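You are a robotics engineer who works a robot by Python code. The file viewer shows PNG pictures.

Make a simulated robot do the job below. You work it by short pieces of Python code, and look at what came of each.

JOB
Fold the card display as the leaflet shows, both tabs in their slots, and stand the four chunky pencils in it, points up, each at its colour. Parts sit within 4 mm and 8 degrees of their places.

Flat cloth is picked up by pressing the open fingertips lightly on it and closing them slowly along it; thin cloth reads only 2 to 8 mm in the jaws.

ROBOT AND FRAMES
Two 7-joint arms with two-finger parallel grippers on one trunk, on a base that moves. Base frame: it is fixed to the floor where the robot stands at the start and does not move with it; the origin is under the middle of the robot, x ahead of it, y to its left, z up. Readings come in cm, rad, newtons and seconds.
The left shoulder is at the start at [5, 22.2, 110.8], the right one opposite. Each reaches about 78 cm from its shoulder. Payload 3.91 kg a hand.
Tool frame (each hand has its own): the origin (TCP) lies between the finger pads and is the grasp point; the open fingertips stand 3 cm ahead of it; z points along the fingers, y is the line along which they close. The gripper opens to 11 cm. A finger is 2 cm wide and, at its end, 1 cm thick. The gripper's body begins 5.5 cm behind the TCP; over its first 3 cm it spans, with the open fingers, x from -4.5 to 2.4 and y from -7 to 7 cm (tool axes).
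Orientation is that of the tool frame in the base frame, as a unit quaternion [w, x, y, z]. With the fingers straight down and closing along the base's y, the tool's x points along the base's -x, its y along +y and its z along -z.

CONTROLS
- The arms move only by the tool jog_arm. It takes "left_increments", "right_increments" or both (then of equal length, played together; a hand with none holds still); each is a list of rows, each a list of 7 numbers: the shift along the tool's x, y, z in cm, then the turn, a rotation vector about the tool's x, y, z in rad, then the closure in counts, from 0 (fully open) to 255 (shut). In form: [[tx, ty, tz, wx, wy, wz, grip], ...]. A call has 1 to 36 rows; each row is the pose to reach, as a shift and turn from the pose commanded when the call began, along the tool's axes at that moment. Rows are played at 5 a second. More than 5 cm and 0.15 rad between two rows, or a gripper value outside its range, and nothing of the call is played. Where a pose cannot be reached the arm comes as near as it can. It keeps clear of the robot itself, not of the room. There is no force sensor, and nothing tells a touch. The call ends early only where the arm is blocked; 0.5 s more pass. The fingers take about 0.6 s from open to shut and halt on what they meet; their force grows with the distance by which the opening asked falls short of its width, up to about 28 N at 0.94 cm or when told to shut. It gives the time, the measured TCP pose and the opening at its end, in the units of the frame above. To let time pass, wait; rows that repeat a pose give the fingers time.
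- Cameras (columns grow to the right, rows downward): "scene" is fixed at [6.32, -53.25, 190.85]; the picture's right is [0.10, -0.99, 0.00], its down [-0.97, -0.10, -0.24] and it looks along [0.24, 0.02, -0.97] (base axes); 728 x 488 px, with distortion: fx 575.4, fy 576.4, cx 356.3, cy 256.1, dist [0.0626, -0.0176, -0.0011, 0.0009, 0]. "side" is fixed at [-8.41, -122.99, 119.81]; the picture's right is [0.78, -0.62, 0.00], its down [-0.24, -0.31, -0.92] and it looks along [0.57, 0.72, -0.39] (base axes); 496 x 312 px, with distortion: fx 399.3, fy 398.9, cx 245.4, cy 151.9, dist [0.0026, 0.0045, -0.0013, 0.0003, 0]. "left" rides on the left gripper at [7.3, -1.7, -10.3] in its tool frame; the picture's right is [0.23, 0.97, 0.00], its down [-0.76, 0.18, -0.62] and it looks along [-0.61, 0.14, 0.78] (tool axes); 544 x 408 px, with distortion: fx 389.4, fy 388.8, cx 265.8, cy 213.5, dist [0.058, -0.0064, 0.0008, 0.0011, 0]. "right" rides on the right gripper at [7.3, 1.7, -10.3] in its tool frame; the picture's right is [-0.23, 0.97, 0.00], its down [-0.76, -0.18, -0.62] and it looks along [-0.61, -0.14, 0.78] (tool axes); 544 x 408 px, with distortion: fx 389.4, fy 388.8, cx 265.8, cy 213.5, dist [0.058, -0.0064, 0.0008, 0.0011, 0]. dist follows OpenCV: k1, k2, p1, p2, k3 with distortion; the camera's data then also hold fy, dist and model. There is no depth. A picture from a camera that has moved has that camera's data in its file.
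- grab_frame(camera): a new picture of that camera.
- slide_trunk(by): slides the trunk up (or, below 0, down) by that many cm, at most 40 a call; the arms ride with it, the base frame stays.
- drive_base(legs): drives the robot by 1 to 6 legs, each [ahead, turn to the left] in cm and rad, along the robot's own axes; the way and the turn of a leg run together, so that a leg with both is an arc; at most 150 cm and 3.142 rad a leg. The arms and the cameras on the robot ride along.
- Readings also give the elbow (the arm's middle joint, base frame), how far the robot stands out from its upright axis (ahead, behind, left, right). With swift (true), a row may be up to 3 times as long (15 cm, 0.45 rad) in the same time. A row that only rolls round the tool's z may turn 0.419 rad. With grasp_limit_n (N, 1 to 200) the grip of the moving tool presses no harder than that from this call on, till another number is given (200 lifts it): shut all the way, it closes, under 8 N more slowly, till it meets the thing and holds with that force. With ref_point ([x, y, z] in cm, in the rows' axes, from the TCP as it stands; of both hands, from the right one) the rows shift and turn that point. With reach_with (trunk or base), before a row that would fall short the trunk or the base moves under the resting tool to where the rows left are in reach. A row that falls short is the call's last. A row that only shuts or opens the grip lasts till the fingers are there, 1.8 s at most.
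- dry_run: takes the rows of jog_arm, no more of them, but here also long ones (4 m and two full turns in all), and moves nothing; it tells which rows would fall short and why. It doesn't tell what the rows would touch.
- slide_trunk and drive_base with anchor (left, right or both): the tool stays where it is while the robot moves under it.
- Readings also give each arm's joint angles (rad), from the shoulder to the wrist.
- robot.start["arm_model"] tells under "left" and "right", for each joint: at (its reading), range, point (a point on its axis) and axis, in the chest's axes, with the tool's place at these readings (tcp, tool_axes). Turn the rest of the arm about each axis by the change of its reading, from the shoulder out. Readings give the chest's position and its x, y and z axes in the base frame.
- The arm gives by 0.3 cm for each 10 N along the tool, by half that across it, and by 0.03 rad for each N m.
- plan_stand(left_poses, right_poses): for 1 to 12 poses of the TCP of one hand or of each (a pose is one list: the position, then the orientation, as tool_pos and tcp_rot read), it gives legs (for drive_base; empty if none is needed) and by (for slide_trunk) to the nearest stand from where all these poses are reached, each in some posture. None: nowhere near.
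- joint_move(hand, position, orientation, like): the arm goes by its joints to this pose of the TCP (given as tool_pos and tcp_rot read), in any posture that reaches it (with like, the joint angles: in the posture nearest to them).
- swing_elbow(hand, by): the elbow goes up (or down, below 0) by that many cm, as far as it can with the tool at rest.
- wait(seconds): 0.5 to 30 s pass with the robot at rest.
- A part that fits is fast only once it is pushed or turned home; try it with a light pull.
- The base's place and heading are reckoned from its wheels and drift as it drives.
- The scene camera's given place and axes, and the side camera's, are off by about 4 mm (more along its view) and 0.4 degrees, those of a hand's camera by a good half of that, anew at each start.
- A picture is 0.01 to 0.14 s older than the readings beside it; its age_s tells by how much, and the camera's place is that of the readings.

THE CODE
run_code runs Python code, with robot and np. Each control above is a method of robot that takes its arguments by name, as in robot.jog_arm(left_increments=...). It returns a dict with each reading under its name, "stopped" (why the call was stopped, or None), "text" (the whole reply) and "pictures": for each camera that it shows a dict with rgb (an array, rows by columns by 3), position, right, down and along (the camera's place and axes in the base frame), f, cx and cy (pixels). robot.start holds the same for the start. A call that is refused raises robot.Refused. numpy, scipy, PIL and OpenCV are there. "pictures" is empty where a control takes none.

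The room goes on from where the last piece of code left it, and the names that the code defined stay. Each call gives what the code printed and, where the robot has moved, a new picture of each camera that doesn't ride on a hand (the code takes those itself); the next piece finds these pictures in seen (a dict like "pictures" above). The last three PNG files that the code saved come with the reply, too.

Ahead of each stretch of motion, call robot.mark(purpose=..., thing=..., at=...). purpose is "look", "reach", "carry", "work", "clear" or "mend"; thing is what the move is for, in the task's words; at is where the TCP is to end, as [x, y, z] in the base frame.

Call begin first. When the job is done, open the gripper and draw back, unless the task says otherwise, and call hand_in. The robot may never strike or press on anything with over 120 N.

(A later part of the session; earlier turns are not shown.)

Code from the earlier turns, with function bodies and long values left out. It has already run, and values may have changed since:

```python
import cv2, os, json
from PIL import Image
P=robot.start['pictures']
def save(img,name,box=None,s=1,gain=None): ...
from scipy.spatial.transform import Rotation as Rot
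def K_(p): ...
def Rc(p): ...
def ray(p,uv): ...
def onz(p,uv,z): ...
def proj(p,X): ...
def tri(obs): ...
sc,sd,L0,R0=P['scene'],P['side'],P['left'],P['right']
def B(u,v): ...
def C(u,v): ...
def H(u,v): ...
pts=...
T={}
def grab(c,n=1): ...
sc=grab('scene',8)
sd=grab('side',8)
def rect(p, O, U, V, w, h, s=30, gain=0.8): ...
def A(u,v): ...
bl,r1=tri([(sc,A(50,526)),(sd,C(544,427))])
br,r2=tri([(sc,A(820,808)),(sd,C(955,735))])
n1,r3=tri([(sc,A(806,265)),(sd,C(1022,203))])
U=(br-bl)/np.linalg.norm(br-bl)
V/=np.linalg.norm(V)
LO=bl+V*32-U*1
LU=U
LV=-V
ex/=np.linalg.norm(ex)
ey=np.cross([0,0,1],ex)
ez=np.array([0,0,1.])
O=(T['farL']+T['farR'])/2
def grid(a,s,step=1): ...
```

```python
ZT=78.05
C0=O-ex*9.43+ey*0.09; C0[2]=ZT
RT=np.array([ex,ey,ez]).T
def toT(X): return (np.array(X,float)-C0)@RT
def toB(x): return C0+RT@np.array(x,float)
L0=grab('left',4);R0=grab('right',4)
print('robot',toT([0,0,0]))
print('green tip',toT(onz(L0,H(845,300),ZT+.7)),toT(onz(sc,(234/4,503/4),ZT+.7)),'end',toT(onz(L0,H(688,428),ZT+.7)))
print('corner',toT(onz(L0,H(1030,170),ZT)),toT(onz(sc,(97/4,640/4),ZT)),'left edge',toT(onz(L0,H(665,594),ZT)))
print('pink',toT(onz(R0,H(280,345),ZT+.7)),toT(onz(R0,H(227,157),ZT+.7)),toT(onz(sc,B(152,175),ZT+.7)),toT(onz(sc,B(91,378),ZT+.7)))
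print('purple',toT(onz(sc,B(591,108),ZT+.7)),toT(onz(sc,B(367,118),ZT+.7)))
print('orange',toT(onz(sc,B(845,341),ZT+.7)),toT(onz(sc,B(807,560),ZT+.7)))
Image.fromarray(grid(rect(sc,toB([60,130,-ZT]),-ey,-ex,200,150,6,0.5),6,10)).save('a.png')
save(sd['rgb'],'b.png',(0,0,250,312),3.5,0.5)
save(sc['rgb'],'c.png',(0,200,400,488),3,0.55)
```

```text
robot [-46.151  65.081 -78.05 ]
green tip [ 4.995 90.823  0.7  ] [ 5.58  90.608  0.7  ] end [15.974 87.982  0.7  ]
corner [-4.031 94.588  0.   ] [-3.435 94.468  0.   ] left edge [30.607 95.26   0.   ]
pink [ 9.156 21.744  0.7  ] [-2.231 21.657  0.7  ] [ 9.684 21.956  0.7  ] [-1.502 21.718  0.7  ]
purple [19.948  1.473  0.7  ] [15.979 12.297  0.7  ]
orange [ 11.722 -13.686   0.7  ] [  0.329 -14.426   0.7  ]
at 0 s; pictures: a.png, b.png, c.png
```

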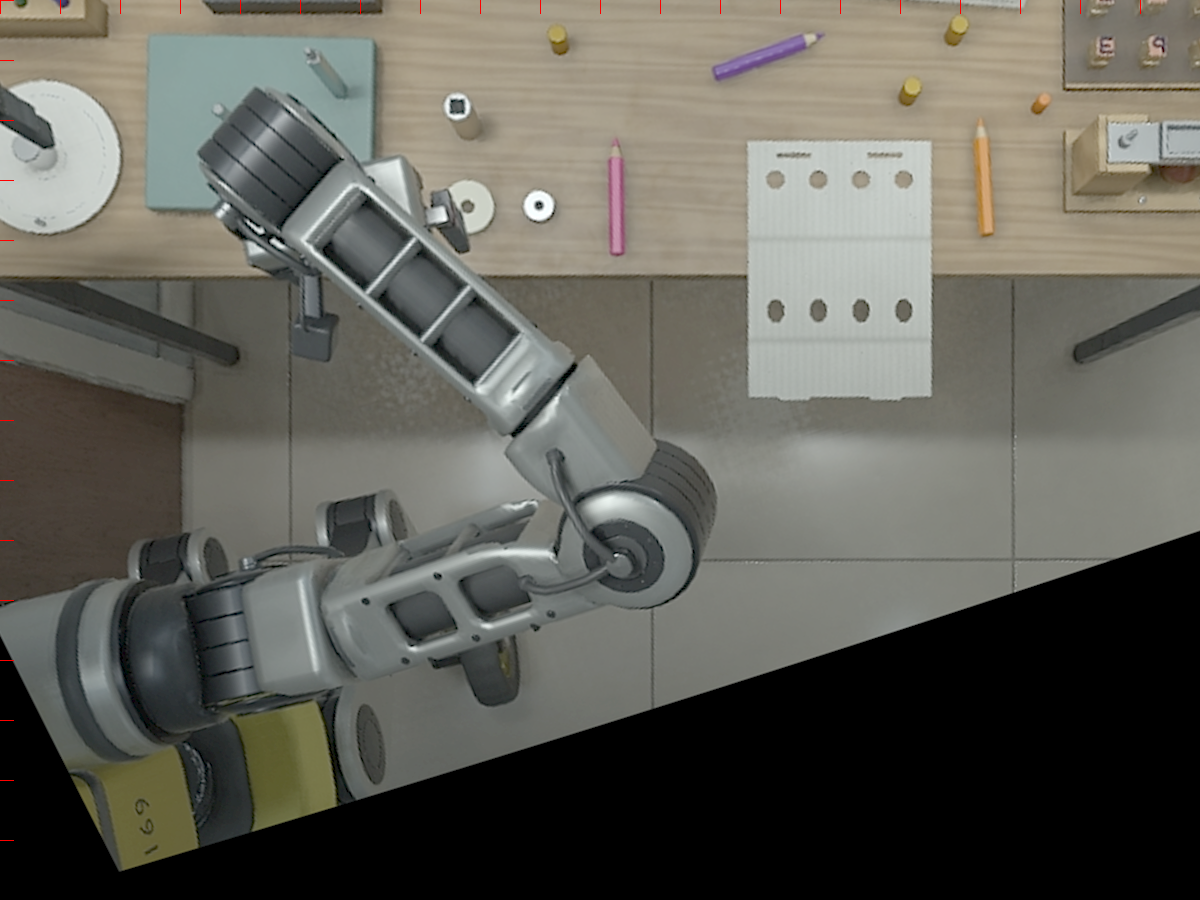

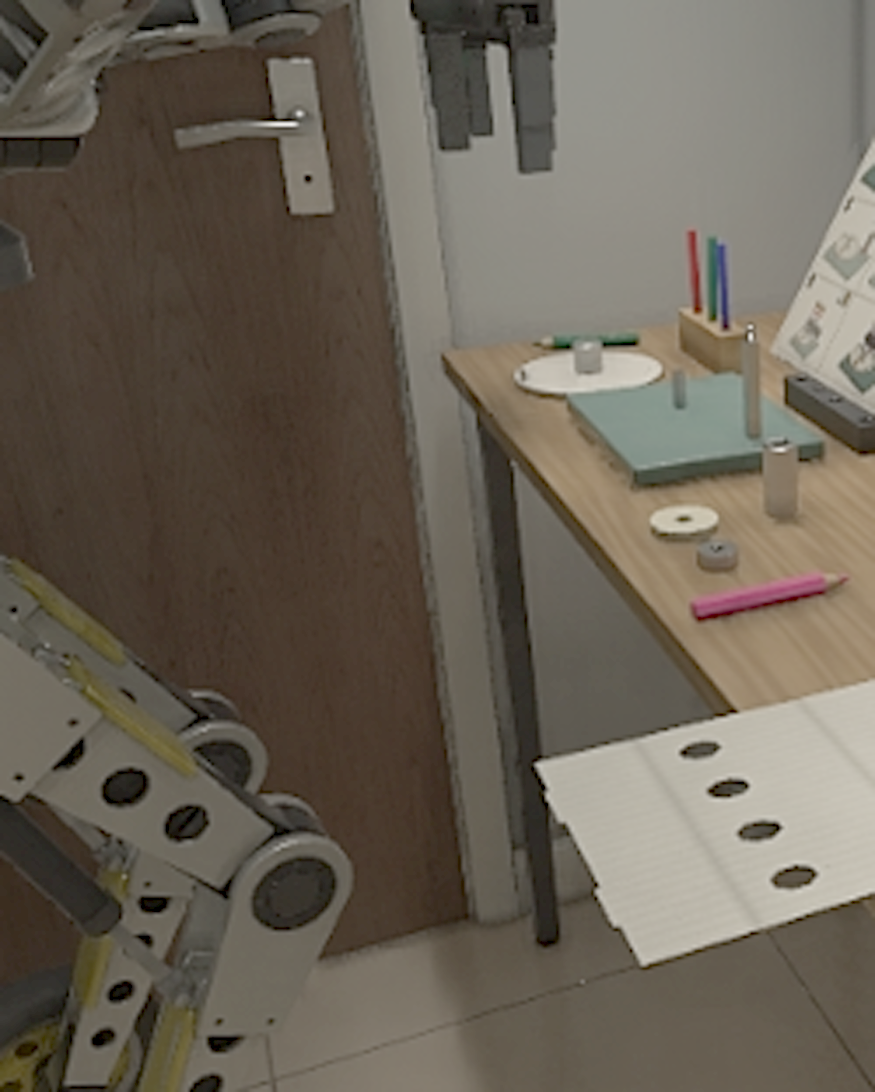

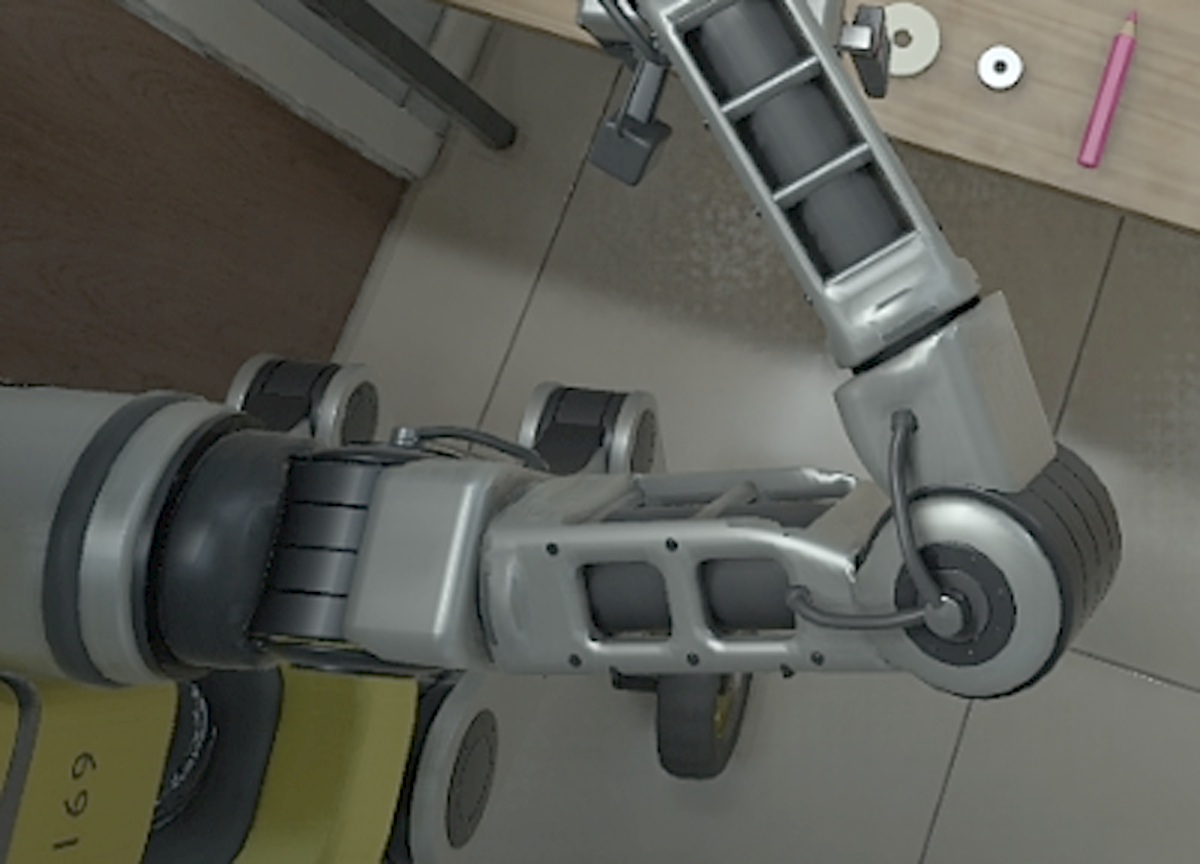

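```python
AM=robot.start['arm_model']
def rv(w):
    t=np.linalg.norm(w)
    if t<1e-12: return np.eye(3)
    k=w/t;Kx=np.array([[0,-k[2],k[1]],[k[2],0,-k[0]],[-k[1],k[0],0]]);return np.eye(3)+np.sin(t)*Kx+(1-np.cos(t))*Kx@Kx
def orth(M):
    u,_,v=np.linalg.svd(M);return u@v
MD={h:dict(at=np.array(m['at']),rg=np.array(m['range']),pt=np.array(m['point']),ax=np.array(m['axis'])/np.linalg.norm(m['axis'],axis=1)[:,None],tcp=np.array(m['tcp']),R=orth(np.array(m['tool_axes']).T)) for h,m in AM.items()}
def fk(h,q):
    m=MD[h];R=np.eye(3);t=np.zeros(3);pts=[];axs=[]
    for i in range(7):
        p=R@m['pt'][i]+t;a=R@m['ax'][i];pts.append(p);axs.append(a)
        Ri=rv(a*(q[i]-m['at'][i]));R=Ri@R;t=Ri@(t-p)+p
    return R@m['tcp']+t,R@m['R'],np.array(pts),np.array(axs)
def logR(M): return Rot.from_matrix(M).as_rotvec()
def ik(h,p,R,q0,n=60,mid=0.0):
    m=MD[h];q=np.array(q0,float);lo=m['rg'][:,0]+.03;hi=m['rg'][:,1]-.03
    for it in range(n):
        x,Rr,pts,axs=fk(h,q);e=np.r_[(p-x)/20,logR(R@Rr.T)]
        J=np.r_[np.cross(axs,x-pts).T/20,axs.T]
        if np.linalg.norm(e)<1e-3 and (mid==0 or it>n-10): break
        Ji=J.T@np.linalg.inv(J@J.T+2e-3*np.eye(6));dq=Ji@e
        if mid and it<n-10:
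            u=(2*q-lo-hi)/(hi-lo);dq+=(np.eye(7)-Ji@J)@(-mid*u**5/(hi-lo)*4)
        dq*=min(1,.4/max(1e-9,np.abs(dq).max()));q=np.clip(q+dq,lo,hi)
    x,Rr,pts,axs=fk(h,q);err=np.linalg.norm(np.r_[(p-x)/20,logR(R@Rr.T)])
    return q,err,pts
def margin(h,q): return np.minimum(q-MD[h]['rg'][:,0],MD[h]['rg'][:,1]-q).min()
def Rz(a): return rv(np.array([0,0,a]))
def frame(x,z):
    z=np.array(z,float);z/=np.linalg.norm(z);x=np.array(x,float);x-=z*(x@z);x/=np.linalg.norm(x);return np.array([x,np.cross(z,x),z]).T
X_,Y_,Z_=np.eye(3); rad=np.radians
def Lfold(phi,beta=50,s=5.8,y=7.9,hz=0.15):
    f=rad(phi);b=rad(beta);d=np.array([-np.cos(f),0,np.sin(f)])
    z=-np.cos(b)*Y_-np.sin(b)*d;x=np.cos(b)*d-np.sin(b)*Y_
    return s*d+y*Y_+hz*Z_-3*z,frame(x,z)
def pickpose(end,tip,g,gam):
    u=np.array(tip,float)-end;u[2]=0;u/=np.linalg.norm(u);c=np.array(end)+u*g
    z=-np.cos(rad(gam))*Z_-np.sin(rad(gam))*u
    return c-2.3*z,frame(u,z)
def placepose(y,yaw,g,gam):
    a=np.array([np.cos(rad(yaw)),np.sin(rad(yaw)),0]);z=np.cos(rad(gam))*a-np.sin(rad(gam))*Z_
    return np.array([5.8,y,g])-2.3*z,frame(Z_,z)
PEN={'green':(np.array([16,88,.7]),np.array([5,90.8,.7])),'pink':(np.array([-1.9,21.7,.7]),np.array([9.5,21.8,.7])),'purple':(np.array([16,12.3,.7]),np.array([19.95,1.5,.7])),'orange':(np.array([.3,-14.4,.7]),np.array([11.7,-13.7,.7]))}
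def chestT(st,p,R):
    Rr=Rz(rad(st[2]));return Rr.T@(p-np.array([st[0],st[1],st[3]-ZT])),Rr.T@R
rng=np.random.default_rng(0)
def best(h,p,R,n=6):
    out=[]
    for i in range(n):
        q0=MD[h]['at'] if i==0 else rng.uniform(MD[h]['rg'][:,0],MD[h]['rg'][:,1])*.7
        q,e,pts=ik(h,p,R,q0,50,0.3)
        if e<5e-3: out.append((margin(h,q),q,pts))
    return max(out,key=lambda o:o[0]) if out else None
tests=[('L0','left',Lfold(0)),('L70','left',Lfold(70)),('L146','left',Lfold(146)),
 ('Rguide','right',(np.array([9.4,0,3.5]),frame(X_,-Z_))),('Rhigh','right',(np.array([3,0,16]),frame(X_,-Z_))),
 ('green','left',pickpose(*PEN['green'],8,0)),('purple','left',pickpose(*PEN['purple'],8,0)),('orange','right',pickpose(*PEN['orange'],8,0)),('pink','right',pickpose(*PEN['pink'],8,0)),
 ('plL','left',placepose(2.1,-60,8,0)),('plR','right',placepose(-6.3,0,8,0))]
import time
for st in [(-38,28,0,105),(-38,20,0,105),(-36,20,-15,105),(-40,10,0,105)]:
    t0=time.time();print(st)
    for n,h,(p,R) in tests:
        pc,Rc_=chestT(st,p,R);b=best(h,pc,Rc_,4);w=pc-19*Rc_[:,2]
        print('  ',n,'wrist dist %.1f'%np.linalg.norm(w-MD[h]['pt'][1]),None if b is None else (round(b[0],2),b[1].round(2),'elb',b[2][3].round(0)))
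    print(time.time()-t0)
```

```text
(-38, 28, 0, 105)
   L0 wrist dist 40.2 (np.float64(0.33), array([-0.2 , -0.07, -1.04,  1.77, -1.33, -0.33,  2.67]), 'elb', array([  0.,  18., -29.]))
   L70 wrist dist 38.2 (np.float64(0.48), array([ 1.3 ,  0.08, -1.52,  1.86, -2.28,  1.04,  0.16]), 'elb', array([34., 23., -8.]))
   L146 wrist dist 60.6 None
   Rguide wrist dist 43.0 (np.float64(0.57), array([ 1.55,  0.93, -1.69,  1.63, -1.59,  1.44,  0.7 ]), 'elb', array([ 24., -45.,  -1.]))
   Rhigh wrist dist 37.3 (np.float64(0.31), array([-0.65,  2.26,  0.65,  1.9 , -1.09,  1.3 ,  0.69]), 'elb', array([ 18., -44.,  15.]))
   green wrist dist 57.5 (np.float64(0.49), array([ 1.36,  1.02, -1.32,  0.54,  1.45, -1.51, -0.74]), 'elb', array([22., 47., -3.]))
   purple wrist dist 69.0 None
   orange wrist dist 46.0 (np.float64(0.21), array([-0.94,  2.25,  0.39,  1.48, -1.05,  1.  ,  0.13]), 'elb', array([ 22., -45.,  10.]))
   pink wrist dist 42.5 None
   plL wrist dist 45.1 (np.float64(0.17), array([ 0.33, -0.23, -0.84,  1.53, -2.6 ,  0.37, -0.42]), 'elb', array([ 15.,  14., -27.]))
   plR wrist dist 28.5 (np.float64(0.25), array([ 0.47,  1.54, -1.29,  2.27, -1.02, -1.03, -0.88]), 'elb', array([  7., -52.,  -2.]))
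2.1135356426239014
(-38, 20, 0, 105)
   L0 wrist dist 35.1 (np.float64(0.46), array([-0.39,  0.05, -0.82,  2.  , -0.8 , -0.13,  2.12]), 'elb', array([ -5.,  22., -28.]))
   L70 wrist dist 32.8 (np.float64(0.42), array([ 1.25,  0.35, -1.47,  2.09, -2.25,  1.05,  0.09]), 'elb', array([32., 31., -9.]))
   L146 wrist dist 57.3 (np.float64(0.32), array([ 1.29, -0.08, -1.53,  0.57, -0.66,  1.59, -0.64]), 'elb', array([33., 18., -8.]))
   Rguide wrist dist 42.7 (np.float64(0.53), array([ 1.51,  0.75, -1.63,  1.65,  1.52, -1.47, -2.24]), 'elb', array([ 28., -41.,  -2.]))
   Rhigh wrist dist 37.0 (np.float64(0.43), array([ 1.95,  0.87, -1.77,  1.92, -1.31,  1.58,  1.03]), 'elb', array([ 24., -44.,   7.]))
   green wrist dist 63.3 None
   purple wrist dist 64.1 None
   orange wrist dist 43.2 (np.float64(0.55), array([ 1.47,  1.07, -1.6 ,  1.62, -1.62,  1.46,  0.5 ]), 'elb', array([ 21., -47.,  -2.]))
   pink wrist dist 46.1 None
   plL wrist dist 40.3 (np.float64(0.38), array([ 0.27, -0.02, -0.76,  1.77, -2.42,  0.45, -0.49]), 'elb', array([ 14.,  20., -28.]))
   plR wrist dist 26.1 (np.float64(0.16), array([-0.37, -0.13,  0.23,  2.36, -2.54,  0.48, -0.58]), 'elb', array([ -4., -19., -28.]))
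2.169792413711548
(-36, 20, -15, 105)
   L0 wrist dist 32.5 (np.float64(0.33), array([-0.68, -0.04, -0.62,  2.1 , -2.44, -0.07, -2.67]), 'elb', array([-12.,  20., -24.]))
   L70 wrist dist 25.9 (np.float64(0.15), array([ 0.32,  0.11, -0.64,  2.36,  0.43, -1.74,  2.67]), 'elb', array([ 16.,  24., -28.]))
   L146 wrist dist 49.8 (np.float64(0.74), array([ 1.25,  0.49, -1.52,  1.25, -0.65,  1.26, -0.47]), 'elb', array([31., 35., -8.]))
   Rguide wrist dist 46.6 (np.float64(0.68), array([ 1.67,  0.36, -1.87,  1.44, -1.44,  1.33,  0.79]), 'elb', array([ 33., -31.,   2.]))
   Rhigh wrist dist 40.8 (np.float64(0.51), array([ 1.95,  0.51, -1.79,  1.74, -1.25,  1.5 ,  0.92]), 'elb', array([ 30., -35.,  10.]))
   green wrist dist 60.3 None
   purple wrist dist 56.8 (np.float64(0.31), array([ 1.49, -0.09, -1.6 ,  0.65, -1.6 ,  1.49, -0.21]), 'elb', array([34., 17., -3.]))
   orange wrist dist 46.8 (np.float64(0.59), array([ 1.56,  0.68, -1.72,  1.43, -1.56,  1.42,  0.43]), 'elb', array([ 29., -39.,  -1.]))
   pink wrist dist 49.8 (np.float64(0.23), array([ 1.55, -0.17, -1.71,  1.25, -1.55,  1.43,  1.15]), 'elb', array([ 34., -15.,  -1.]))
   plL wrist dist 34.2 (np.float64(0.48), array([ 0.76,  0.57, -1.39,  2.04, -0.67, -0.6 , -1.64]), 'elb', array([ 23.,  37., -19.]))
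   plR wrist dist 28.8 (np.float64(0.26), array([ 0.46,  0.97, -1.13,  2.25, -0.81, -0.9 , -1.5 ]), 'elb', array([ 14., -46., -16.]))
2.003389835357666
(-40, 10, 0, 105)
   L0 wrist dist 31.2 (np.float64(0.36), array([-0.45,  0.26, -0.57,  2.16, -2.35,  0.11, -2.4 ]), 'elb', array([ -6.,  29., -27.]))
   L70 wrist dist 29.6 (np.float64(0.29), array([ 0.55,  0.38, -0.68,  2.22,  0.89, -1.51,  2.58]), 'elb', array([ 21.,  32., -23.]))
   L146 wrist dist 56.5 (np.float64(0.25), array([ 1.21,  0.14, -1.27,  0.68,  2.25, -1.75,  2.5 ]), 'elb', array([ 33.,  24., -10.]))
   Rguide wrist dist 46.3 None
   Rhigh wrist dist 40.7 (np.float64(0.5), array([ 1.94,  0.54, -1.77,  1.74, -1.26,  1.51,  1.17]), 'elb', array([ 30., -36.,   9.]))
   green wrist dist 72.3 None
   purple wrist dist 60.5 None
   orange wrist dist 43.6 (np.float64(0.57), array([ 1.53,  0.82, -1.67,  1.6 , -1.6 ,  1.44,  0.72]), 'elb', array([ 27., -43.,  -1.]))
   pink wrist dist 53.6 (np.float64(0.19), array([ 1.52, -0.21, -1.69,  0.98, -1.55,  1.46,  1.18]), 'elb', array([ 34., -14.,  -2.]))
   plL wrist dist 37.5 (np.float64(0.62), array([ 0.27,  0.26, -0.65,  1.89, -2.03,  0.47, -0.66]), 'elb', array([ 14.,  29., -28.]))
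   plR wrist dist 27.8 (np.float64(0.22), array([ 0.  ,  0.6 , -0.68,  2.29, -0.88, -0.94, -1.92]), 'elb', array([  7., -38., -25.]))
1.63246488571167
at 0 s; pictures: none, as the robot has not moved
```

```python
def q2R(q): return Rot.from_quat([q[1],q[2],q[3],q[0]]).as_matrix()
def R2q(R):
    q=Rot.from_matrix(R).as_quat();return [float(q[3]),float(q[0]),float(q[1]),float(q[2])]
S=dict(robot.start)
def meas(h): return np.array(S[h+'_tool_pos'],float),q2R(S[h+'_tcp_rot'])
CMD={h:meas(h) for h in('left','right')}
GR={'left':0,'right':0}
def mkrows(h,poses,grips=None):
    p0,R0_=CMD[h];out=[]
    for i,(p,R) in enumerate(poses):
        g=GR[h] if grips is None else (grips[i] if hasattr(grips,'__len__') else grips)
        out.append([*map(float,R0_.T@(p-p0)),*map(float,logR(R0_.T@R)),float(g)])
    return out
def TB(pose): return toB(pose[0]),RT@pose[1]
def BT(pose): return toT(pose[0]),RT.T@pose[1]
def asif(st,pose):
    pc,Rr=chestT((st[0],st[1],st[2],110.8),*pose);return pc+np.array([0,0,110.8]),Rr
kn,r=tri([(sc,(600/3+15,200+420/3)),(sd,(295/3.5,885/3.5))]);print('knee',kn,r)
def back(pose,d): return pose[0]-d*pose[1][:,2],pose[1]
for st in [(-37,24,-15),(-41,24,-15),(-44,20,-15),(-38,32,-25)]:
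    pre=back(Lfold(0),4)
    ps=[(pre[0]+[0,5,12],pre[1]),pre]+[Lfold(a) for a in list(range(0,146,12))+[146]]
    r=robot.dry_run(left_increments=mkrows('left',[asif(st,p) for p in ps]))
    print(st,r['text'][:900]);print()
print(r.keys())
```

```text
knee [ 16.262 -16.171  44.844] [1.29, 1.29]
(-37, 24, -15) left hand would fall short: row 1, 2, 3, 4, 5 (row 1: joint 4 at its end (1 is at the shoulder); short by 9.6 cm and 0.698 rad; another posture of the arm reaches the last pose; with reach_with the robot looks for a place from which the rows are in reach)

(-41, 24, -15) left hand would fall short: row 1, 2, 3, 4 (row 1: joint 4 at its end (1 is at the shoulder); short by 6.4 cm and 0.524 rad; another posture of the arm reaches the last pose; with reach_with the robot looks for a place from which the rows are in reach)

(-44, 20, -15) left hand would fall short: row 1, 2, 3, 4 (row 1: joint 4 at its end (1 is at the shoulder); short by 7.6 cm and 0.611 rad; another posture of the arm reaches the last pose; with reach_with the robot looks for a place from which the rows are in reach)

(-38, 32, -25) left hand would fall short: row 1, 2, 3, 4 (row 1: the arm would meet the robot's body; short by 1.4 cm and 0.122 rad; another posture of the arm reaches the last pose; with reach_with the robot looks for a place from which the rows are in reach)

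dict_keys(['stopped', 'text', 'left hand would fall short', 'pictures'])
at 0 s; pictures: scene, side
```

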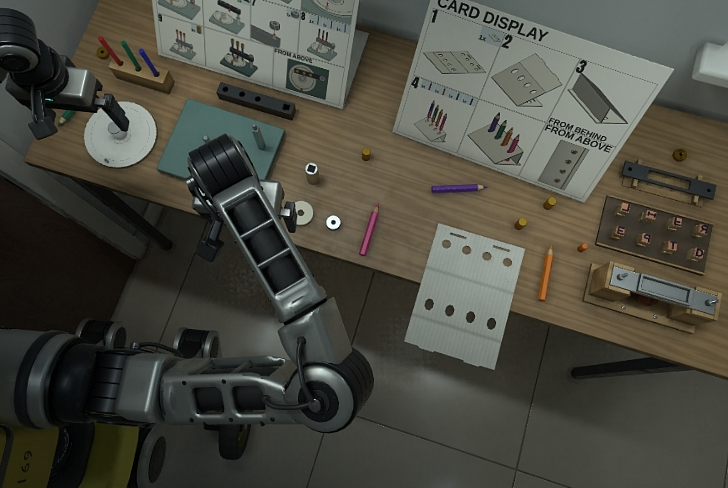

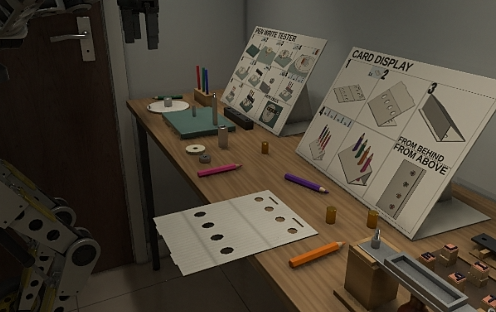

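```python
def P7(pose): return [*map(float,pose[0]),*R2q(pose[1])]
Lp=[P7(TB(p)) for p in [back(Lfold(0),4)]+[Lfold(a) for a in (0,30,60,90,120,146)]]
Rp=[P7(TB(p)) for p in [(np.array([9.4,0,3.5]),frame(X_,-Z_)),(np.array([3,0,16]),frame(X_,-Z_))]]
r=robot.plan_stand(left_poses=Lp,right_poses=Rp);print(r['text'])
# does a single pose pass as if from a given stand?
def ok_here(st,h,pose,zc=110.8):
    pc,Rr=chestT((st[0],st[1],st[2],zc),*pose)
    r=robot.plan_stand(**{h+'_poses':[P7((pc+np.array([0,0,110.8]),Rr))]})
    return r.get('legs'),r.get('by')
for st in [(-37,24,-15),(-41,24,-15),(-44,20,-15),(-38,32,-25)]:
    print(st,[ok_here(st,'left',p) for p in (back(Lfold(0),4),Lfold(0),Lfold(30),Lfold(146))])
```

```text
legs: [[0.0, -1.571], [45.0, 0.0], [0.0, 1.309]]
by: -20.0
(-37, 24, -15) [([], -20.0), ([], -10.0), ([], 0.0), ([[0.0, -0.785], [10.61, 0.0], [0.0, 0.785]], 0.0)]
(-41, 24, -15) [([], -20.0), ([], -10.0), ([], 0.0), ([[0.0, -0.785], [10.61, 0.0], [0.0, 0.785]], -10.0)]
(-44, 20, -15) [([], -10.0), ([], -10.0), ([], 0.0), ([[0.0, -0.464], [16.77, 0.0], [0.0, 0.464]], 0.0)]
(-38, 32, -25) [([], -10.0), ([], -10.0), ([], 0.0), ([[7.5, 0.0]], -10.0)]
at 0 s; pictures: scene, side
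```

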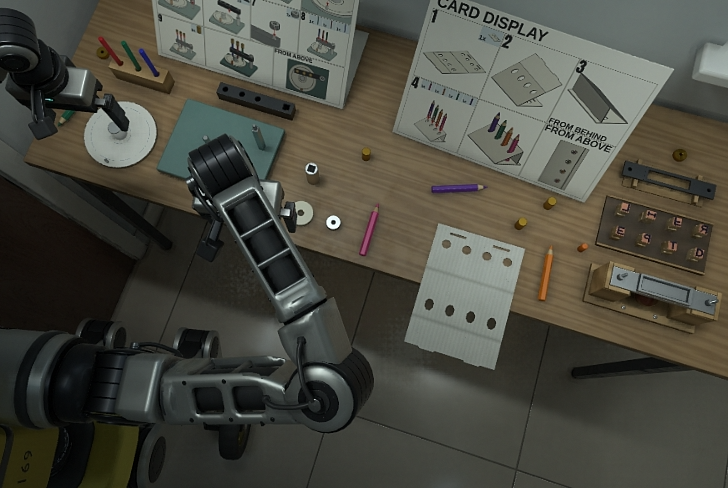

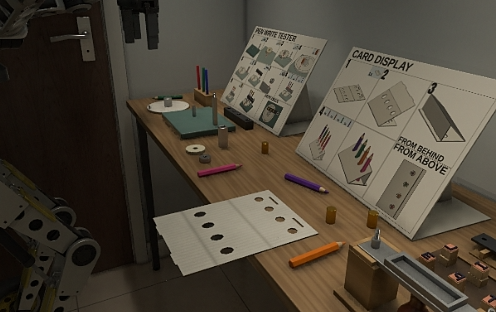

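```python
def asif(st,pose):
    pc,Rr=chestT(st,*pose);return pc+np.array([0,0,110.8]),Rr
def track(h,st,poses,q0,mid=0.15):
    q=np.array(q0);out=[]
    for p in poses:
        q,e,pts=ik(h,*chestT(st,*p),q,25,mid);out.append((q.copy(),e,pts))
    return out
def interp(a,b,n,sm=False):
    w=logR(a[1].T@b[1]);out=[]
    for i in range(1,n+1):
        t=i/n
        if sm:t=t*t*(3-2*t)
        out.append((a[0]+(b[0]-a[0])*t,a[1]@rv(w*t)))
    return out
for st in [(-37,21,-3,91),(-37,21,-3,96),(-37,24,-12,91),(-37,24,-12,96),(-37,28,-15,93),(-39,24,-12,93)]:
    pre=back(Lfold(0),4)
    ps=[(pre[0]+[0,3,10],pre[1]),pre]+[Lfold(a) for a in list(range(0,146,12))+[146]]
    r=robot.dry_run(left_increments=mkrows('left',[asif(st,p) for p in ps]))
    print(st,r['text'][:400])
```

```text
(-37, 21, -3, 91) left hand would fall short: row 1, 2, 3, 4, 13, 14, 15, 16 (row 1: joint 4 at its end (1 is at the shoulder); short by 6.5 cm and 0.541 rad; another posture of the arm reaches the last pose; with reach_with the robot looks for a place from which the rows are in reach)
(-37, 21, -3, 96) left hand would fall short: row 1, 2, 3, 4 (row 1: joint 4 at its end (1 is at the shoulder); short by 6.8 cm and 0.576 rad; another posture of the arm reaches the last pose; with reach_with the robot looks for a place from which the rows are in reach)
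(-37, 24, -12, 91) left hand would fall short: row 1, 2, 3, 4, 11, 12, 13, 14, 15, 16 (row 1: joint 4 at its end (1 is at the shoulder); short by 6.3 cm and 0.576 rad; another posture of the arm reaches the last pose; with reach_with the robot looks for a place from which the rows are in reach)
(-37, 24, -12, 96) left hand would fall short: row 1, 2, 3, 14, 15, 16 (row 1: joint 4 at its end (1 is at the shoulder); short by 6.7 cm and 0.611 rad; another posture of the arm reaches the last pose; with reach_with the robot looks for a place from which the rows are in reach)
(-37, 28, -15, 93) left hand would fall short: row 1, 2, 12, 13, 14, 15, 16 (row 1: joint 4 at its end (1 is at the shoulder); short by 4.7 cm and 0.489 rad; another posture of the arm reaches the last pose; with reach_with the robot looks for a place from which the rows are in reach)
(-39, 24, -12, 93) left hand would fall short: row 1, 2, 3, 14, 15, 16 (row 1: joint 4 at its end (1 is at the shoulder); short by 5.3 cm and 0.559 rad; another posture of the arm reaches the last pose; with reach_with the robot looks for a place from which the rows are in reach)
at 0 s; pictures: scene, side
```

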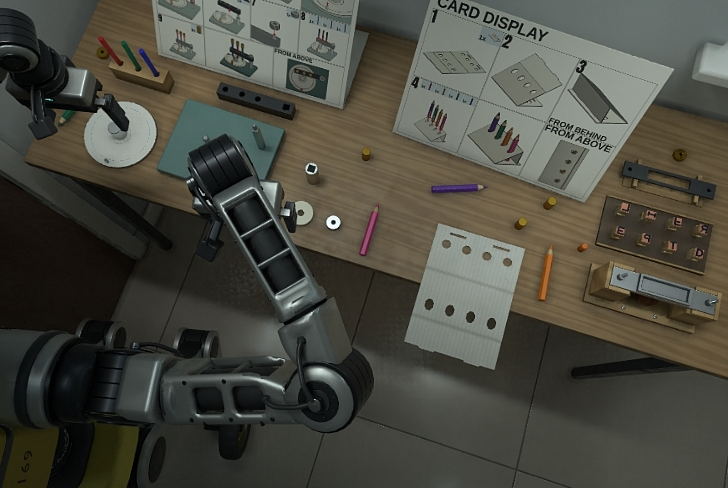

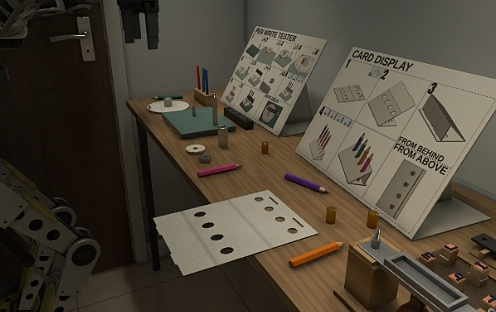

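```python
def ang(a,u,v):
    u=u-a*(a@u);v=v-a*(a@v);return np.arctan2(a@np.cross(u,v),u@v)
def dav(R,a1,a2,a3):
    c=a1@R@a3;A_=a1@a3;B_=a1@np.cross(a2,a3);b=np.arctan2(B_,A_);d=np.arccos(np.clip(c/np.hypot(A_,B_),-1,1));out=[]
    for t2 in (b+d,b-d):
        R2=rv(a2*t2);t1=ang(a1,R2@a3,R@a3);R3=(rv(a1*t1)@R2).T@R;t3=ang(a3,a2,R3@a2);out.append(np.array([t1,t2,t3]))
    return out
wrap=lambda a:(a+np.pi)%(2*np.pi)-np.pi
TAB={}
for h,m in MD.items():
    j=np.linspace(.035,2.513,200);TAB[h]=(j,np.array([np.linalg.norm(rv(m['ax'][3]*(a-m['at'][3]))@(m['pt'][5]-m['pt'][3])+m['pt'][3]-m['pt'][1]) for a in j]))
print(TAB['left'][1][[0,10,20,100,-1]])
def aik(h,p,R,sw):
    # sw: 0 elbow down, +90 outwards, 180 up
    m=MD[h];Sx=m['pt'][1];Rt=R@m['R'].T;w=p+Rt@(m['pt'][5]-m['tcp']);D=np.linalg.norm(w-Sx);j,d=TAB[h];k=d.argmax()
    if D>d[k] or D<d[-1]: return []
    q4=np.interp(-D,-d[k:],j[k:]);R4=rv(m['ax'][3]*(q4-m['at'][3]));w0=R4@(m['pt'][5]-m['pt'][3])+m['pt'][3]-Sx;e0=m['pt'][3]-Sx
    u=(w-Sx)/D;dn=-Z_+u*u[2];dn/=np.linalg.norm(dn);o=np.cross(u,dn)*(1 if h=='left' else -1);e=np.cos(sw)*dn+np.sin(sw)*o
    Rs=frame(e,u)@frame(e0,w0).T;out=[]
    for t in dav(Rs,*m['ax'][:3]):
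        for t2 in dav((Rs@R4).T@Rt,*m['ax'][4:]):
            q=wrap(np.r_[t+m['at'][:3],q4,t2+m['at'][4:]])
            if margin(h,q)>0: out.append((q,Sx+Rs@e0,w))
    return out
def scan(h,st,poses,names):
    for n,p in zip(names,poses):
        pc,Rr=chestT(st,*p);s={1:'',-1:''};ez_=''
        for sw in range(-30,181,10):
            so=aik(h,pc,Rr,rad(sw))
            for f in s:
                m=[margin(h,q) for q,e,w in so if np.sign(q[5])==f]
                s[f]+=(str(min(9,int(max(m)*10))) if m else '.')
        w=pc-19*Rr[:,2]
        print('%6s'%n,'j6+',s[1],' j6-',s[-1],' wrist',w.round(0),'D %.0f'%np.linalg.norm(w-MD[h]['pt'][1]))
phis=[0,15,30,50,70,90,110,130,146]
for st in [(-37,21,-3,91),(-37,24,-12,96),(-37,30,-15,96),(-35,34,-15,98)]:
    print(st,'  sw -30..180');scan('left',st,[back(Lfold(0),4)]+[Lfold(a) for a in phis],['pre']+phis)
```

```text
[58.631 58.702 58.545 49.361 21.92 ]
(-37, 21, -3, 91)   sw -30..180
   pre j6+ 00000000000000........  j6- 0000000000..00........  wrist [ 11.   4. -13.] D 23
     0 j6+ 01111111111110........  j6- 1111111110..01110.....  wrist [ 14.   2. -13.] D 26
    15 j6+ 000000000........00...  j6- 0000000000..0000000...  wrist [15.  2. -7.] D 24
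    30 j6+ ..00........0000000000  j6- ..0000000..00000000000  wrist [17.  2. -1.] D 24
    50 j6+ ......111111111111110.  j6- ....0011..011111111110  wrist [22.  2.  5.] D 27
    70 j6+ ......0233333333333210  j6- ......0....00111110.10  wrist [29.  3.  8.] D 32
    90 j6+ .....0124566666653210.  j6- .....0........013..10.  wrist [37.  3. 10.] D 39
   110 j6+ .....013456777754210..  j6- ...........00130..00..  wrist [45.  3.  8.] D 45
   130 j6+ .....01234566665320...  j6- .........001210...0...  wrist [51.  4.  5.] D 50
   146 j6+ .....01233445544310...  j6- .........00110...00...  wrist [56.  4. -0.] D 54
(-37, 24, -12, 96)   sw -30..180
   pre j6+ 111111111110..........  j6- 111111110.............  wrist [ 11.   3. -18.] D 27
     0 j6+ 22222222222210........  j6- 222222210...100.......  wrist [ 14.   1. -18.] D 29
    15 j6+ 111111111110.....0....  j6- 111111110..0111110....  wrist [ 15.   1. -12.] D 26
    30 j6+ 0111100.......001110..  j6- 011111110.0111111110..  wrist [17.  2. -6.] D 25
    50 j6+ .......01111111111110.  j6- ...01110..111111111110  wrist [22.  3. -0.] D 26
    70 j6+ .....0123333333333201.  j6- .....00..0112333332110  wrist [29.  4.  3.] D 30
    90 j6+ .....023455555554210..  j6- .....0.....000..02.0..  wrist [37.  6.  5.] D 36
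   110 j6+ ....012356788865310...  j6- ....0........021..0...  wrist [44.  7.  3.] D 42
   130 j6+ ....012345677764310...  j6- ..........00120...0...  wrist [51.  9. -0.] D 48
   146 j6+ ....01234556666421....  j6- .........00120...1....  wrist [55. 10. -5.] D 52
(-37, 30, -15, 96)   sw -30..180
   pre j6+ 233333333210..........  j6- 233333210.............  wrist [ 12.  -2. -18.] D 31
     0 j6+ 12334444443210........  j6- 123343210...1100......  wrist [ 16.  -4. -18.] D 33
    15 j6+ 01223333210.....0.....  j6- 012233310..022210.....  wrist [ 17.  -4. -12.] D 31
    30 j6+ .001110......001210...  j6- .00122210.012222210...  wrist [19. -3. -6.] D 30
    50 j6+ ........0122333333210.  j6- ...01210..12333333210.  wrist [24. -2. -0.] D 31
    70 j6+ ....0122344444444432.0  j6- ....010..0123444443210  wrist [30. -0.  3.] D 34
    90 j6+ ....01235666666643210.  j6- ....00...000000..1.10.  wrist [38.  2.  5.] D 39
   110 j6+ ...0023456677765321...  j6- ...00........012..0...  wrist [45.  4.  3.] D 44
   130 j6+ ...0123456666664310...  j6- ...0......00120..00...  wrist [52.  6. -0.] D 50
   146 j6+ ...012344555555431....  j6- .........00120...1....  wrist [56.  7. -5.] D 53
(-35, 34, -15, 98)   sw -30..180
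   pre j6+ 2233444332100.........  j6- 223332110..00.........  wrist [ 11.  -7. -20.] D 36
     0 j6+ 1123333333221.........  j6- 112332110..010........  wrist [ 15.  -8. -20.] D 38
    15 j6+ 01122333210...........  j6- 01122321...1110.......  wrist [ 16.  -8. -14.] D 35
    30 j6+ ..011210.....0010.....  j6- ..011220..0222110.....  wrist [18. -8. -8.] D 34
    50 j6+ .........01223332110..  j6- ....011..01333332110..  wrist [23. -6. -2.] D 34
    70 j6+ .....0123445554443210.  j6- ....01...012344443210.  wrist [29. -4.  1.] D 36
    90 j6+ ....01234555665543210.  j6- ....0....00111110.010.  wrist [37. -2.  3.] D 40
   110 j6+ ...01233455666554210..  j6- ...00.........02..00..  wrist [44. -0.  1.] D 45
   130 j6+ ...0123345555554320...  j6- ...0.......0120..00...  wrist [51.  1. -2.] D 51
   146 j6+ ..00122334444444310...  j6- ..00....001120...10...  wrist [55.  2. -7.] D 54
at 0 s; pictures: none, as the robot has not moved
```

```python
phis=[0,15,30,45,60,75,90,110,130,146]
for beta in (45,):
  for st in [(-33,42,-40,98),(-30,44,-55,98),(-28,40,-55,105),(-30,44,-55,92),(-30,36,-45,110)]:
    print(beta,st,'  sw -30..180');scan('left',st,[back(Lfold(0,beta),4)]+[Lfold(a,beta) for a in phis],['pre']+phis)
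    scan('right',st,[(np.array([9.4,0,3.5]),frame(X_,-Z_)),(np.array([9.4,0,3.5]),frame(-X_,-Z_))],['Rg+','Rg-'])
```

```text
45 (-33, 42, -40, 98)   sw -30..180
   pre j6+ 12233443210...........  j6- 122322110.............  wrist [ 17.  -6. -20.] D 37
     0 j6+ 0122334432100.........  j6- 012222100..00..0......  wrist [ 21.  -7. -20.] D 38
    15 j6+ .0122333220....00.....  j6- .0122210..0100110.....  wrist [ 21.  -6. -14.] D 36
    30 j6+ ..0123210....012210...  j6- ..01221..0111222210...  wrist [23. -5. -9.] D 34
    45 j6+ ...010.....012233210..  j6- ...0110..12334443210..  wrist [26. -3. -5.] D 33
    60 j6+ ........01123444432210  j6- ...010..12444444432210  wrist [29.  0. -1.] D 33
    75 j6+ ......123344444443210.  j6- ...00..02344444443210.  wrist [33.  3.  1.] D 34
    90 j6+ ...0123455555554320...  j6- ..00..0123455554320...  wrist [37.  7.  2.] D 36
   110 j6+ ..0123466666665421....  j6- ..0..00122233321......  wrist [43. 12.  0.] D 39
   130 j6+ .01234578888875310....  j6- .....0011100..1..0....  wrist [48. 16. -3.] D 43
   146 j6+ 001245678999975310....  j6- ....00000...00..10....  wrist [51. 18. -8.] D 47
   Rg+ j6+ .0...01122233333310...  j6- .00001000.......000...  wrist [59. -5.  3.] D 57
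   Rg- j6+ .0...0000.......000...  j6- .000011122233333310...  wrist [59. -5.  3.] D 57
45 (-30, 44, -55, 98)   sw -30..180
   pre j6+ 12234321..............  j6- 12222211..............  wrist [ 18.  -5. -20.] D 36
     0 j6+ 0123343210............  j6- 012322110.............  wrist [ 22.  -5. -20.] D 37
    15 j6+ .01233210.......00....  j6- .0123210........00....  wrist [ 22.  -4. -14.] D 35
    30 j6+ .01222100....001210...  j6- .012210......001210...  wrist [23. -2. -9.] D 32
    45 j6+ ..01210....0123333210.  j6- ..0121..0000123333210.  wrist [25.  0. -5.] D 30
    60 j6+ ..010....0122222222100  j6- ..011..011222222222100  wrist [28.  4. -1.] D 29
    75 j6+ ......01222222222210..  j6- ..00..01222222222210..  wrist [31.  8.  1.] D 29
    90 j6+ ....01233333333320....  j6- ..0..0133333333320....  wrist [34. 13.  2.] D 31
   110 j6+ ..001244444444420.....  j6- ....0123444444420.....  wrist [38. 19.  0.] D 33
   130 j6+ ..0134566666664110....  j6- ...01222333321..10....  wrist [42. 24. -3.] D 37
   146 j6+ .01245677777774200....  j6- ..0111222110.0.000....  wrist [44. 27. -8.] D 40
   Rg+ j6+ ......................  j6- ......................  wrist [59.  7.  3.] D 61
   Rg- j6+ ......................  j6- ......................  wrist [59.  7.  3.] D 61
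45 (-28, 40, -55, 105)   sw -30..180
   pre j6+ 23444210..............  j6- .00000................  wrist [ 13.  -5. -27.] D 39
     0 j6+ 233454210.............  j6- .0000.................  wrist [ 17.  -4. -27.] D 40
    15 j6+ 123443210.............  j6- 11110.................  wrist [ 18.  -3. -21.] D 36
    30 j6+ 123333210......010....  j6- 12210...0......010....  wrist [ 19.  -2. -16.] D 32
    45 j6+ 01222211.....112210...  j6- 01210..000000112210...  wrist [ 21.   1. -12.] D 29
    60 j6+ .01110.....0111111110.  j6- .0110.011111111111110.  wrist [23.  5. -8.] D 27
    75 j6+ .0......00111111110...  j6- .011..1111111111110...  wrist [26.  9. -6.] D 26
    90 j6+ ....00111111111110....  j6- .010.0111111111110....  wrist [30. 13. -5.] D 27
   110 j6+ .012222222222221......  j6- .00..012222222210.....  wrist [34. 19. -7.] D 30
   130 j6+ .01234444444443100....  j6- .0..0011222222..00....  wrist [ 37.  25. -10.] D 34
   146 j6+ .013456666666641.0....  j6- ....000000..01.1.0....  wrist [ 40.  28. -15.] D 38
   Rg+ j6+ .......00000000000....  j6- .......00000000000....  wrist [54.  8. -4.] D 58
   Rg- j6+ .......00000000000....  j6- .......00000000000....  wrist [54.  8. -4.] D 58
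45 (-30, 44, -55, 92)   sw -30..180
   pre j6+ 01223320..............  j6- 01223320..............  wrist [ 18.  -5. -14.] D 33
     0 j6+ .01233310.............  j6- .01233310.............  wrist [ 22.  -5. -14.] D 35
    15 j6+ ..012310........010...  j6- ..012310........010...  wrist [22. -4. -8.] D 33
    30 j6+ ...0110.......0122210.  j6- ...0110.......0122210.  wrist [23. -2. -3.] D 31
    45 j6+ ...010.....00123333210  j6- ...010.....00123333210  wrist [25.  0.  1.] D 30
    60 j6+ ...0.....0122222222210  j6- ...0.....0122222222210  wrist [28.  4.  5.] D 30
    75 j6+ .......0123333333210..  j6- .......0123333333210..  wrist [31.  8.  7.] D 30
    90 j6+ ......0133333333210...  j6- ......0133333333210...  wrist [34. 13.  8.] D 31
   110 j6+ ....0134444444421.....  j6- ....0134444444421.....  wrist [38. 19.  6.] D 34
   130 j6+ ...12346666666421.....  j6- ...12334444331........  wrist [42. 24.  3.] D 37
   146 j6+ ..0234677777764110....  j6- ..0233333321....10....  wrist [44. 27. -2.] D 40
   Rg+ j6+ ......................  j6- ......................  wrist [59.  7.  9.] D 62
   Rg- j6+ ......................  j6- ......................  wrist [59.  7.  9.] D 62
45 (-30, 36, -45, 110)   sw -30..180
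   pre j6+ 445554210.............  j6- ........0.............  wrist [ 11.  -3. -32.] D 41
     0 j6+ 3345554310............  j6- ........00............  wrist [ 15.  -3. -32.] D 42
    15 j6+ 23455542100...........  j6- 00.....0100...........  wrist [ 15.  -2. -26.] D 37
    30 j6+ 23444443210....10.....  j6- 2210...0110000010.....  wrist [ 17.  -1. -21.] D 33
    45 j6+ 123333210.....0110....  j6- 12210..12222222210....  wrist [ 19.   2. -17.] D 30
    60 j6+ 01100.........001100..  j6- 01210..1222222222100..  wrist [ 23.   5. -13.] D 28
    75 j6+ ..........00000000....  j6- .1210.0122222222100...  wrist [ 26.   8. -11.] D 28
    90 j6+ ...0012222222210......  j6- .021..012222222210....  wrist [ 30.  12. -10.] D 29
   110 j6+ .023444444444441......  j6- .010...0123444420.....  wrist [ 35.  18. -12.] D 33
   130 j6+ .1234566666666420.....  j6- .10..........02.0.....  wrist [ 40.  22. -15.] D 38
   146 j6+ .0134568888887521.....  j6- .00.......0120.01.....  wrist [ 43.  25. -20.] D 43
   Rg+ j6+ .....0122333333221....  j6- ...000................  wrist [53.  2. -9.] D 55
   Rg- j6+ .....0................  j6- ...001122333333221....  wrist [53.  2. -9.] D 55
at 0 s; pictures: none, as the robot has not moved
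```

```python
SW=rad(np.arange(-20,171,10))
def nodes(h,st,pose):
    pc,Rr=chestT(st,*pose);out=[];Rb=Rz(rad(st[2]));o=np.array([st[0],st[1],st[3]-ZT])
    for sw in SW:
        for q,e,w in aik(h,pc,Rr,sw):
            m=margin(h,q)
            for t in (0,.5,1):
                a=e+(w-e)*t
                if a[2]<8: m=min(m,(np.hypot(max(0,a[0]-1),max(0,abs(a[1])-6))-12.5)/12)
                b=Rb@a+o
                m=min(m,(np.hypot(max(0,-3.6-b[0]),max(0,b[2]))-(8 if t<1 else 6))/12)
            if m>0: out.append((m,q,sw))
    return out
def dp(h,st,poses,step=.55):
    prev=None;hist=[]
    for p in poses:
        N=nodes(h,st,p)
        if not N: return 0,None
        Q=np.array([n[1] for n in N]);m=np.array([n[0] for n in N])
        if prev is None: val=m;cost=np.zeros(len(m));bk=None
        else:
            D=np.abs(Q[:,None]-prev[0][None]).max(2);V=np.minimum(np.where(D<step,prev[1][None],0),m[:,None]);Cc=prev[2][None]+((Q[:,None]-prev[0][None])**2).sum(2)
            bk=(V-1e-2*Cc).argmax(1);val=V[np.arange(len(m)),bk];cost=Cc[np.arange(len(m)),bk]
            if val.max()<=0: return 0,None
        prev=(Q,val,cost);hist.append((N,bk))
    i=(val-1e-2*cost).argmax();v=val[i];path=[]
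    for N,bk in hist[::-1]:
        path.append(N[i]);i=bk[i] if bk is not None else 0
    return v,path[::-1]
t0=time.time();res=[]
PH=[0,10,20,30,40,50,62,75,90,105,120,133,146]
PS=[back(Lfold(0,45),3)]+[Lfold(a,45) for a in PH]
import itertools
for x,y,hd,z in itertools.product((-37,-42),(4,14,24),(0,-15,-30,-45),(90,100,110)):
    st=(x,y,hd,z);v,path=dp('left',st,PS);res.append((v,st))
    if time.time()-t0>100: print('cut');break
res.sort(reverse=True);print(time.time()-t0,len(res))
for v,st in res[:25]:print(round(v,2),st)
```

```text
19.552982807159424 72
0.15 (-42, 14, -15, 110)
0.12 (-42, 14, 0, 100)
0.09 (-37, 14, 0, 110)
0.08 (-37, 4, 0, 110)
0.06 (-42, 4, -15, 110)
0.06 (-42, 24, -15, 90)
0.05 (-42, 24, -15, 100)
0.02 (-42, 24, -30, 110)
0.0 (-37, 14, -15, 110)
0.0 (-37, 24, 0, 110)
0.0 (-37, 24, 0, 100)
0.0 (-37, 24, 0, 90)
0 (-37, 24, -15, 110)
0 (-37, 24, -15, 100)
0 (-37, 24, -15, 90)
0 (-37, 24, -30, 110)
0 (-37, 24, -30, 100)
0 (-37, 24, -30, 90)
0 (-37, 24, -45, 110)
0 (-37, 24, -45, 100)
0 (-37, 24, -45, 90)
0 (-37, 14, 0, 100)
0 (-37, 14, 0, 90)
0 (-37, 14, -15, 100)
0 (-37, 14, -15, 90)
at 0 s; pictures: none, as the robot has not moved
```

```python
v,path=dp('left',(-42,14,-15,110),PS)
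for a,n in zip(['pre']+PH,path): print(a,round(n[0],2),round(np.degrees(n[2])),n[1].round(2))
t0=time.time();res=[]
for beta in (35,45):
  PS=[back(Lfold(0,beta),3)]+[Lfold(a,beta) for a in PH]
  for x,y,hd,z in itertools.product((-40,-45,-50),(0,8,16),(10,-5,-20,-35),(96,106,116)):
    st=(x,y,hd,z)
    if not nodes('left',st,PS[-1]): continue
    v,path=dp('left',st,PS,.65);res.append((v,beta,st))
res.sort(reverse=True);print(time.time()-t0,len(res))
for v,b,st in res[:30]:print(round(v,2),b,st)
```

```text
pre 0.38 0 [-0.57  0.33 -0.47  2.05  0.23  0.17  1.35]
0 0.34 0 [-0.47  0.28 -0.49  2.    0.26  0.12  1.31]
10 0.34 0 [-0.49  0.27 -0.47  2.13 -0.06 -0.13  1.75]
20 0.27 0 [-0.47  0.24 -0.44  2.24  0.15 -0.4   1.67]
30 0.19 0 [-0.42  0.18 -0.39  2.32  0.25 -0.68  1.7 ]
40 0.15 10 [-0.27  0.27 -0.42  2.37  0.27 -0.91  1.97]
50 0.15 20 [-0.1   0.36 -0.44  2.37  0.39 -1.1   2.2 ]
62 0.2 30 [ 0.11  0.46 -0.47  2.31  0.62 -1.24  2.42]
75 0.31 30 [ 0.24  0.43 -0.41  2.2   0.85 -1.39  2.49]
90 0.43 30 [ 0.38  0.4  -0.38  2.01  1.08 -1.51  2.57]
105 0.38 30 [ 0.5   0.38 -0.38  1.78  1.28 -1.6   2.62]
120 0.34 30 [ 0.6   0.35 -0.39  1.51  1.44 -1.67  2.65]
133 0.27 30 [ 0.69  0.31 -0.41  1.24  1.55 -1.74  2.66]
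146 0.19 30 [ 0.78  0.26 -0.44  0.94  1.65 -1.81  2.64]
79.60182929039001 137
0.37 35 (-40, 16, -5, 116)
0.37 35 (-40, 8, -5, 116)
0.37 35 (-40, 0, -5, 116)
0.37 35 (-45, 16, -20, 116)
0.37 35 (-45, 8, -20, 116)
0.37 35 (-50, 16, -35, 116)
0.37 35 (-50, 8, -35, 116)
0.36 35 (-45, 0, -20, 116)
0.35 35 (-45, 16, -5, 106)
0.32 45 (-45, 16, -20, 116)
0.31 35 (-45, 0, -35, 116)
0.31 35 (-40, 16, -20, 116)
0.31 45 (-50, 16, -35, 116)
0.31 35 (-50, 16, -20, 106)
0.3 35 (-40, 8, 10, 106)
0.3 35 (-40, 0, 10, 106)
0.29 45 (-40, 8, -5, 116)
0.29 35 (-50, 0, -35, 116)
0.28 35 (-40, 0, -20, 116)
0.28 35 (-50, 0, -20, 106)
0.28 35 (-45, 16, -35, 116)
0.27 35 (-45, 0, -5, 106)
0.27 35 (-45, 8, -5, 106)
0.27 45 (-45, 0, -20, 116)
0.27 45 (-40, 0, -5, 116)
0.27 45 (-50, 8, -35, 116)
0.26 35 (-45, 8, -35, 116)
0.26 45 (-45, 8, -20, 116)
0.25 35 (-40, 8, -20, 116)
0.25 35 (-50, 8, -20, 106)
at 0 s; pictures: none, as the robot has not moved
```

```python
def overlay(p,segs,box,s,gain=.55):
    a=p['rgb'][box[1]:box[3],box[0]:box[2]];a=cv2.resize(a,None,fx=s,fy=s,interpolation=cv2.INTER_CUBIC);a=np.clip(255*(a/255.)**gain,0,255).astype(np.uint8).copy()
    for pts,col in segs:
        uv=(proj(p,pts)-np.array(box[:2])+.5)*s-.5
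        if len(uv)==1: cv2.circle(a,tuple(int(x) for x in uv[0]),3,col,-1)
        else: cv2.polylines(a,[(uv*16).astype(np.int32)],False,col,1,cv2.LINE_AA,4)
    return a
def toolsegs(pose,w=11):
    p,R=pose;f=lambda L:np.array(L,float)@R.T+p;o=[]
    for z,c in((-5.5,(255,0,0)),(-8.5,(255,160,0))): o.append((f([[-4.5,-7,z],[2.4,-7,z],[2.4,7,z],[-4.5,7,z],[-4.5,-7,z]]),c))
    for sg in(1,-1):
        o.append((f([[-1,sg*w/2,3],[1,sg*w/2,3],[1,sg*(w/2+1),3],[-1,sg*(w/2+1),3],[-1,sg*w/2,3]]),(0,255,0)))
        for x in(1,-1):o.append((f([[x,sg*w/2,3],[x,sg*w/2,-4]]),(0,255,255)))
    return o
Image.fromarray(overlay(sc,toolsegs(meas('left')),(0,40,150,160),8)).save('a.png')
Image.fromarray(overlay(sc,toolsegs(meas('right')),(170,150,320,270),8)).save('b.png')
Image.fromarray(overlay(L0,toolsegs(meas('left')),(0,0,544,408),2.4)).save('c.png')
```

```text
at 0 s; pictures: a.png, b.png, c.png
```

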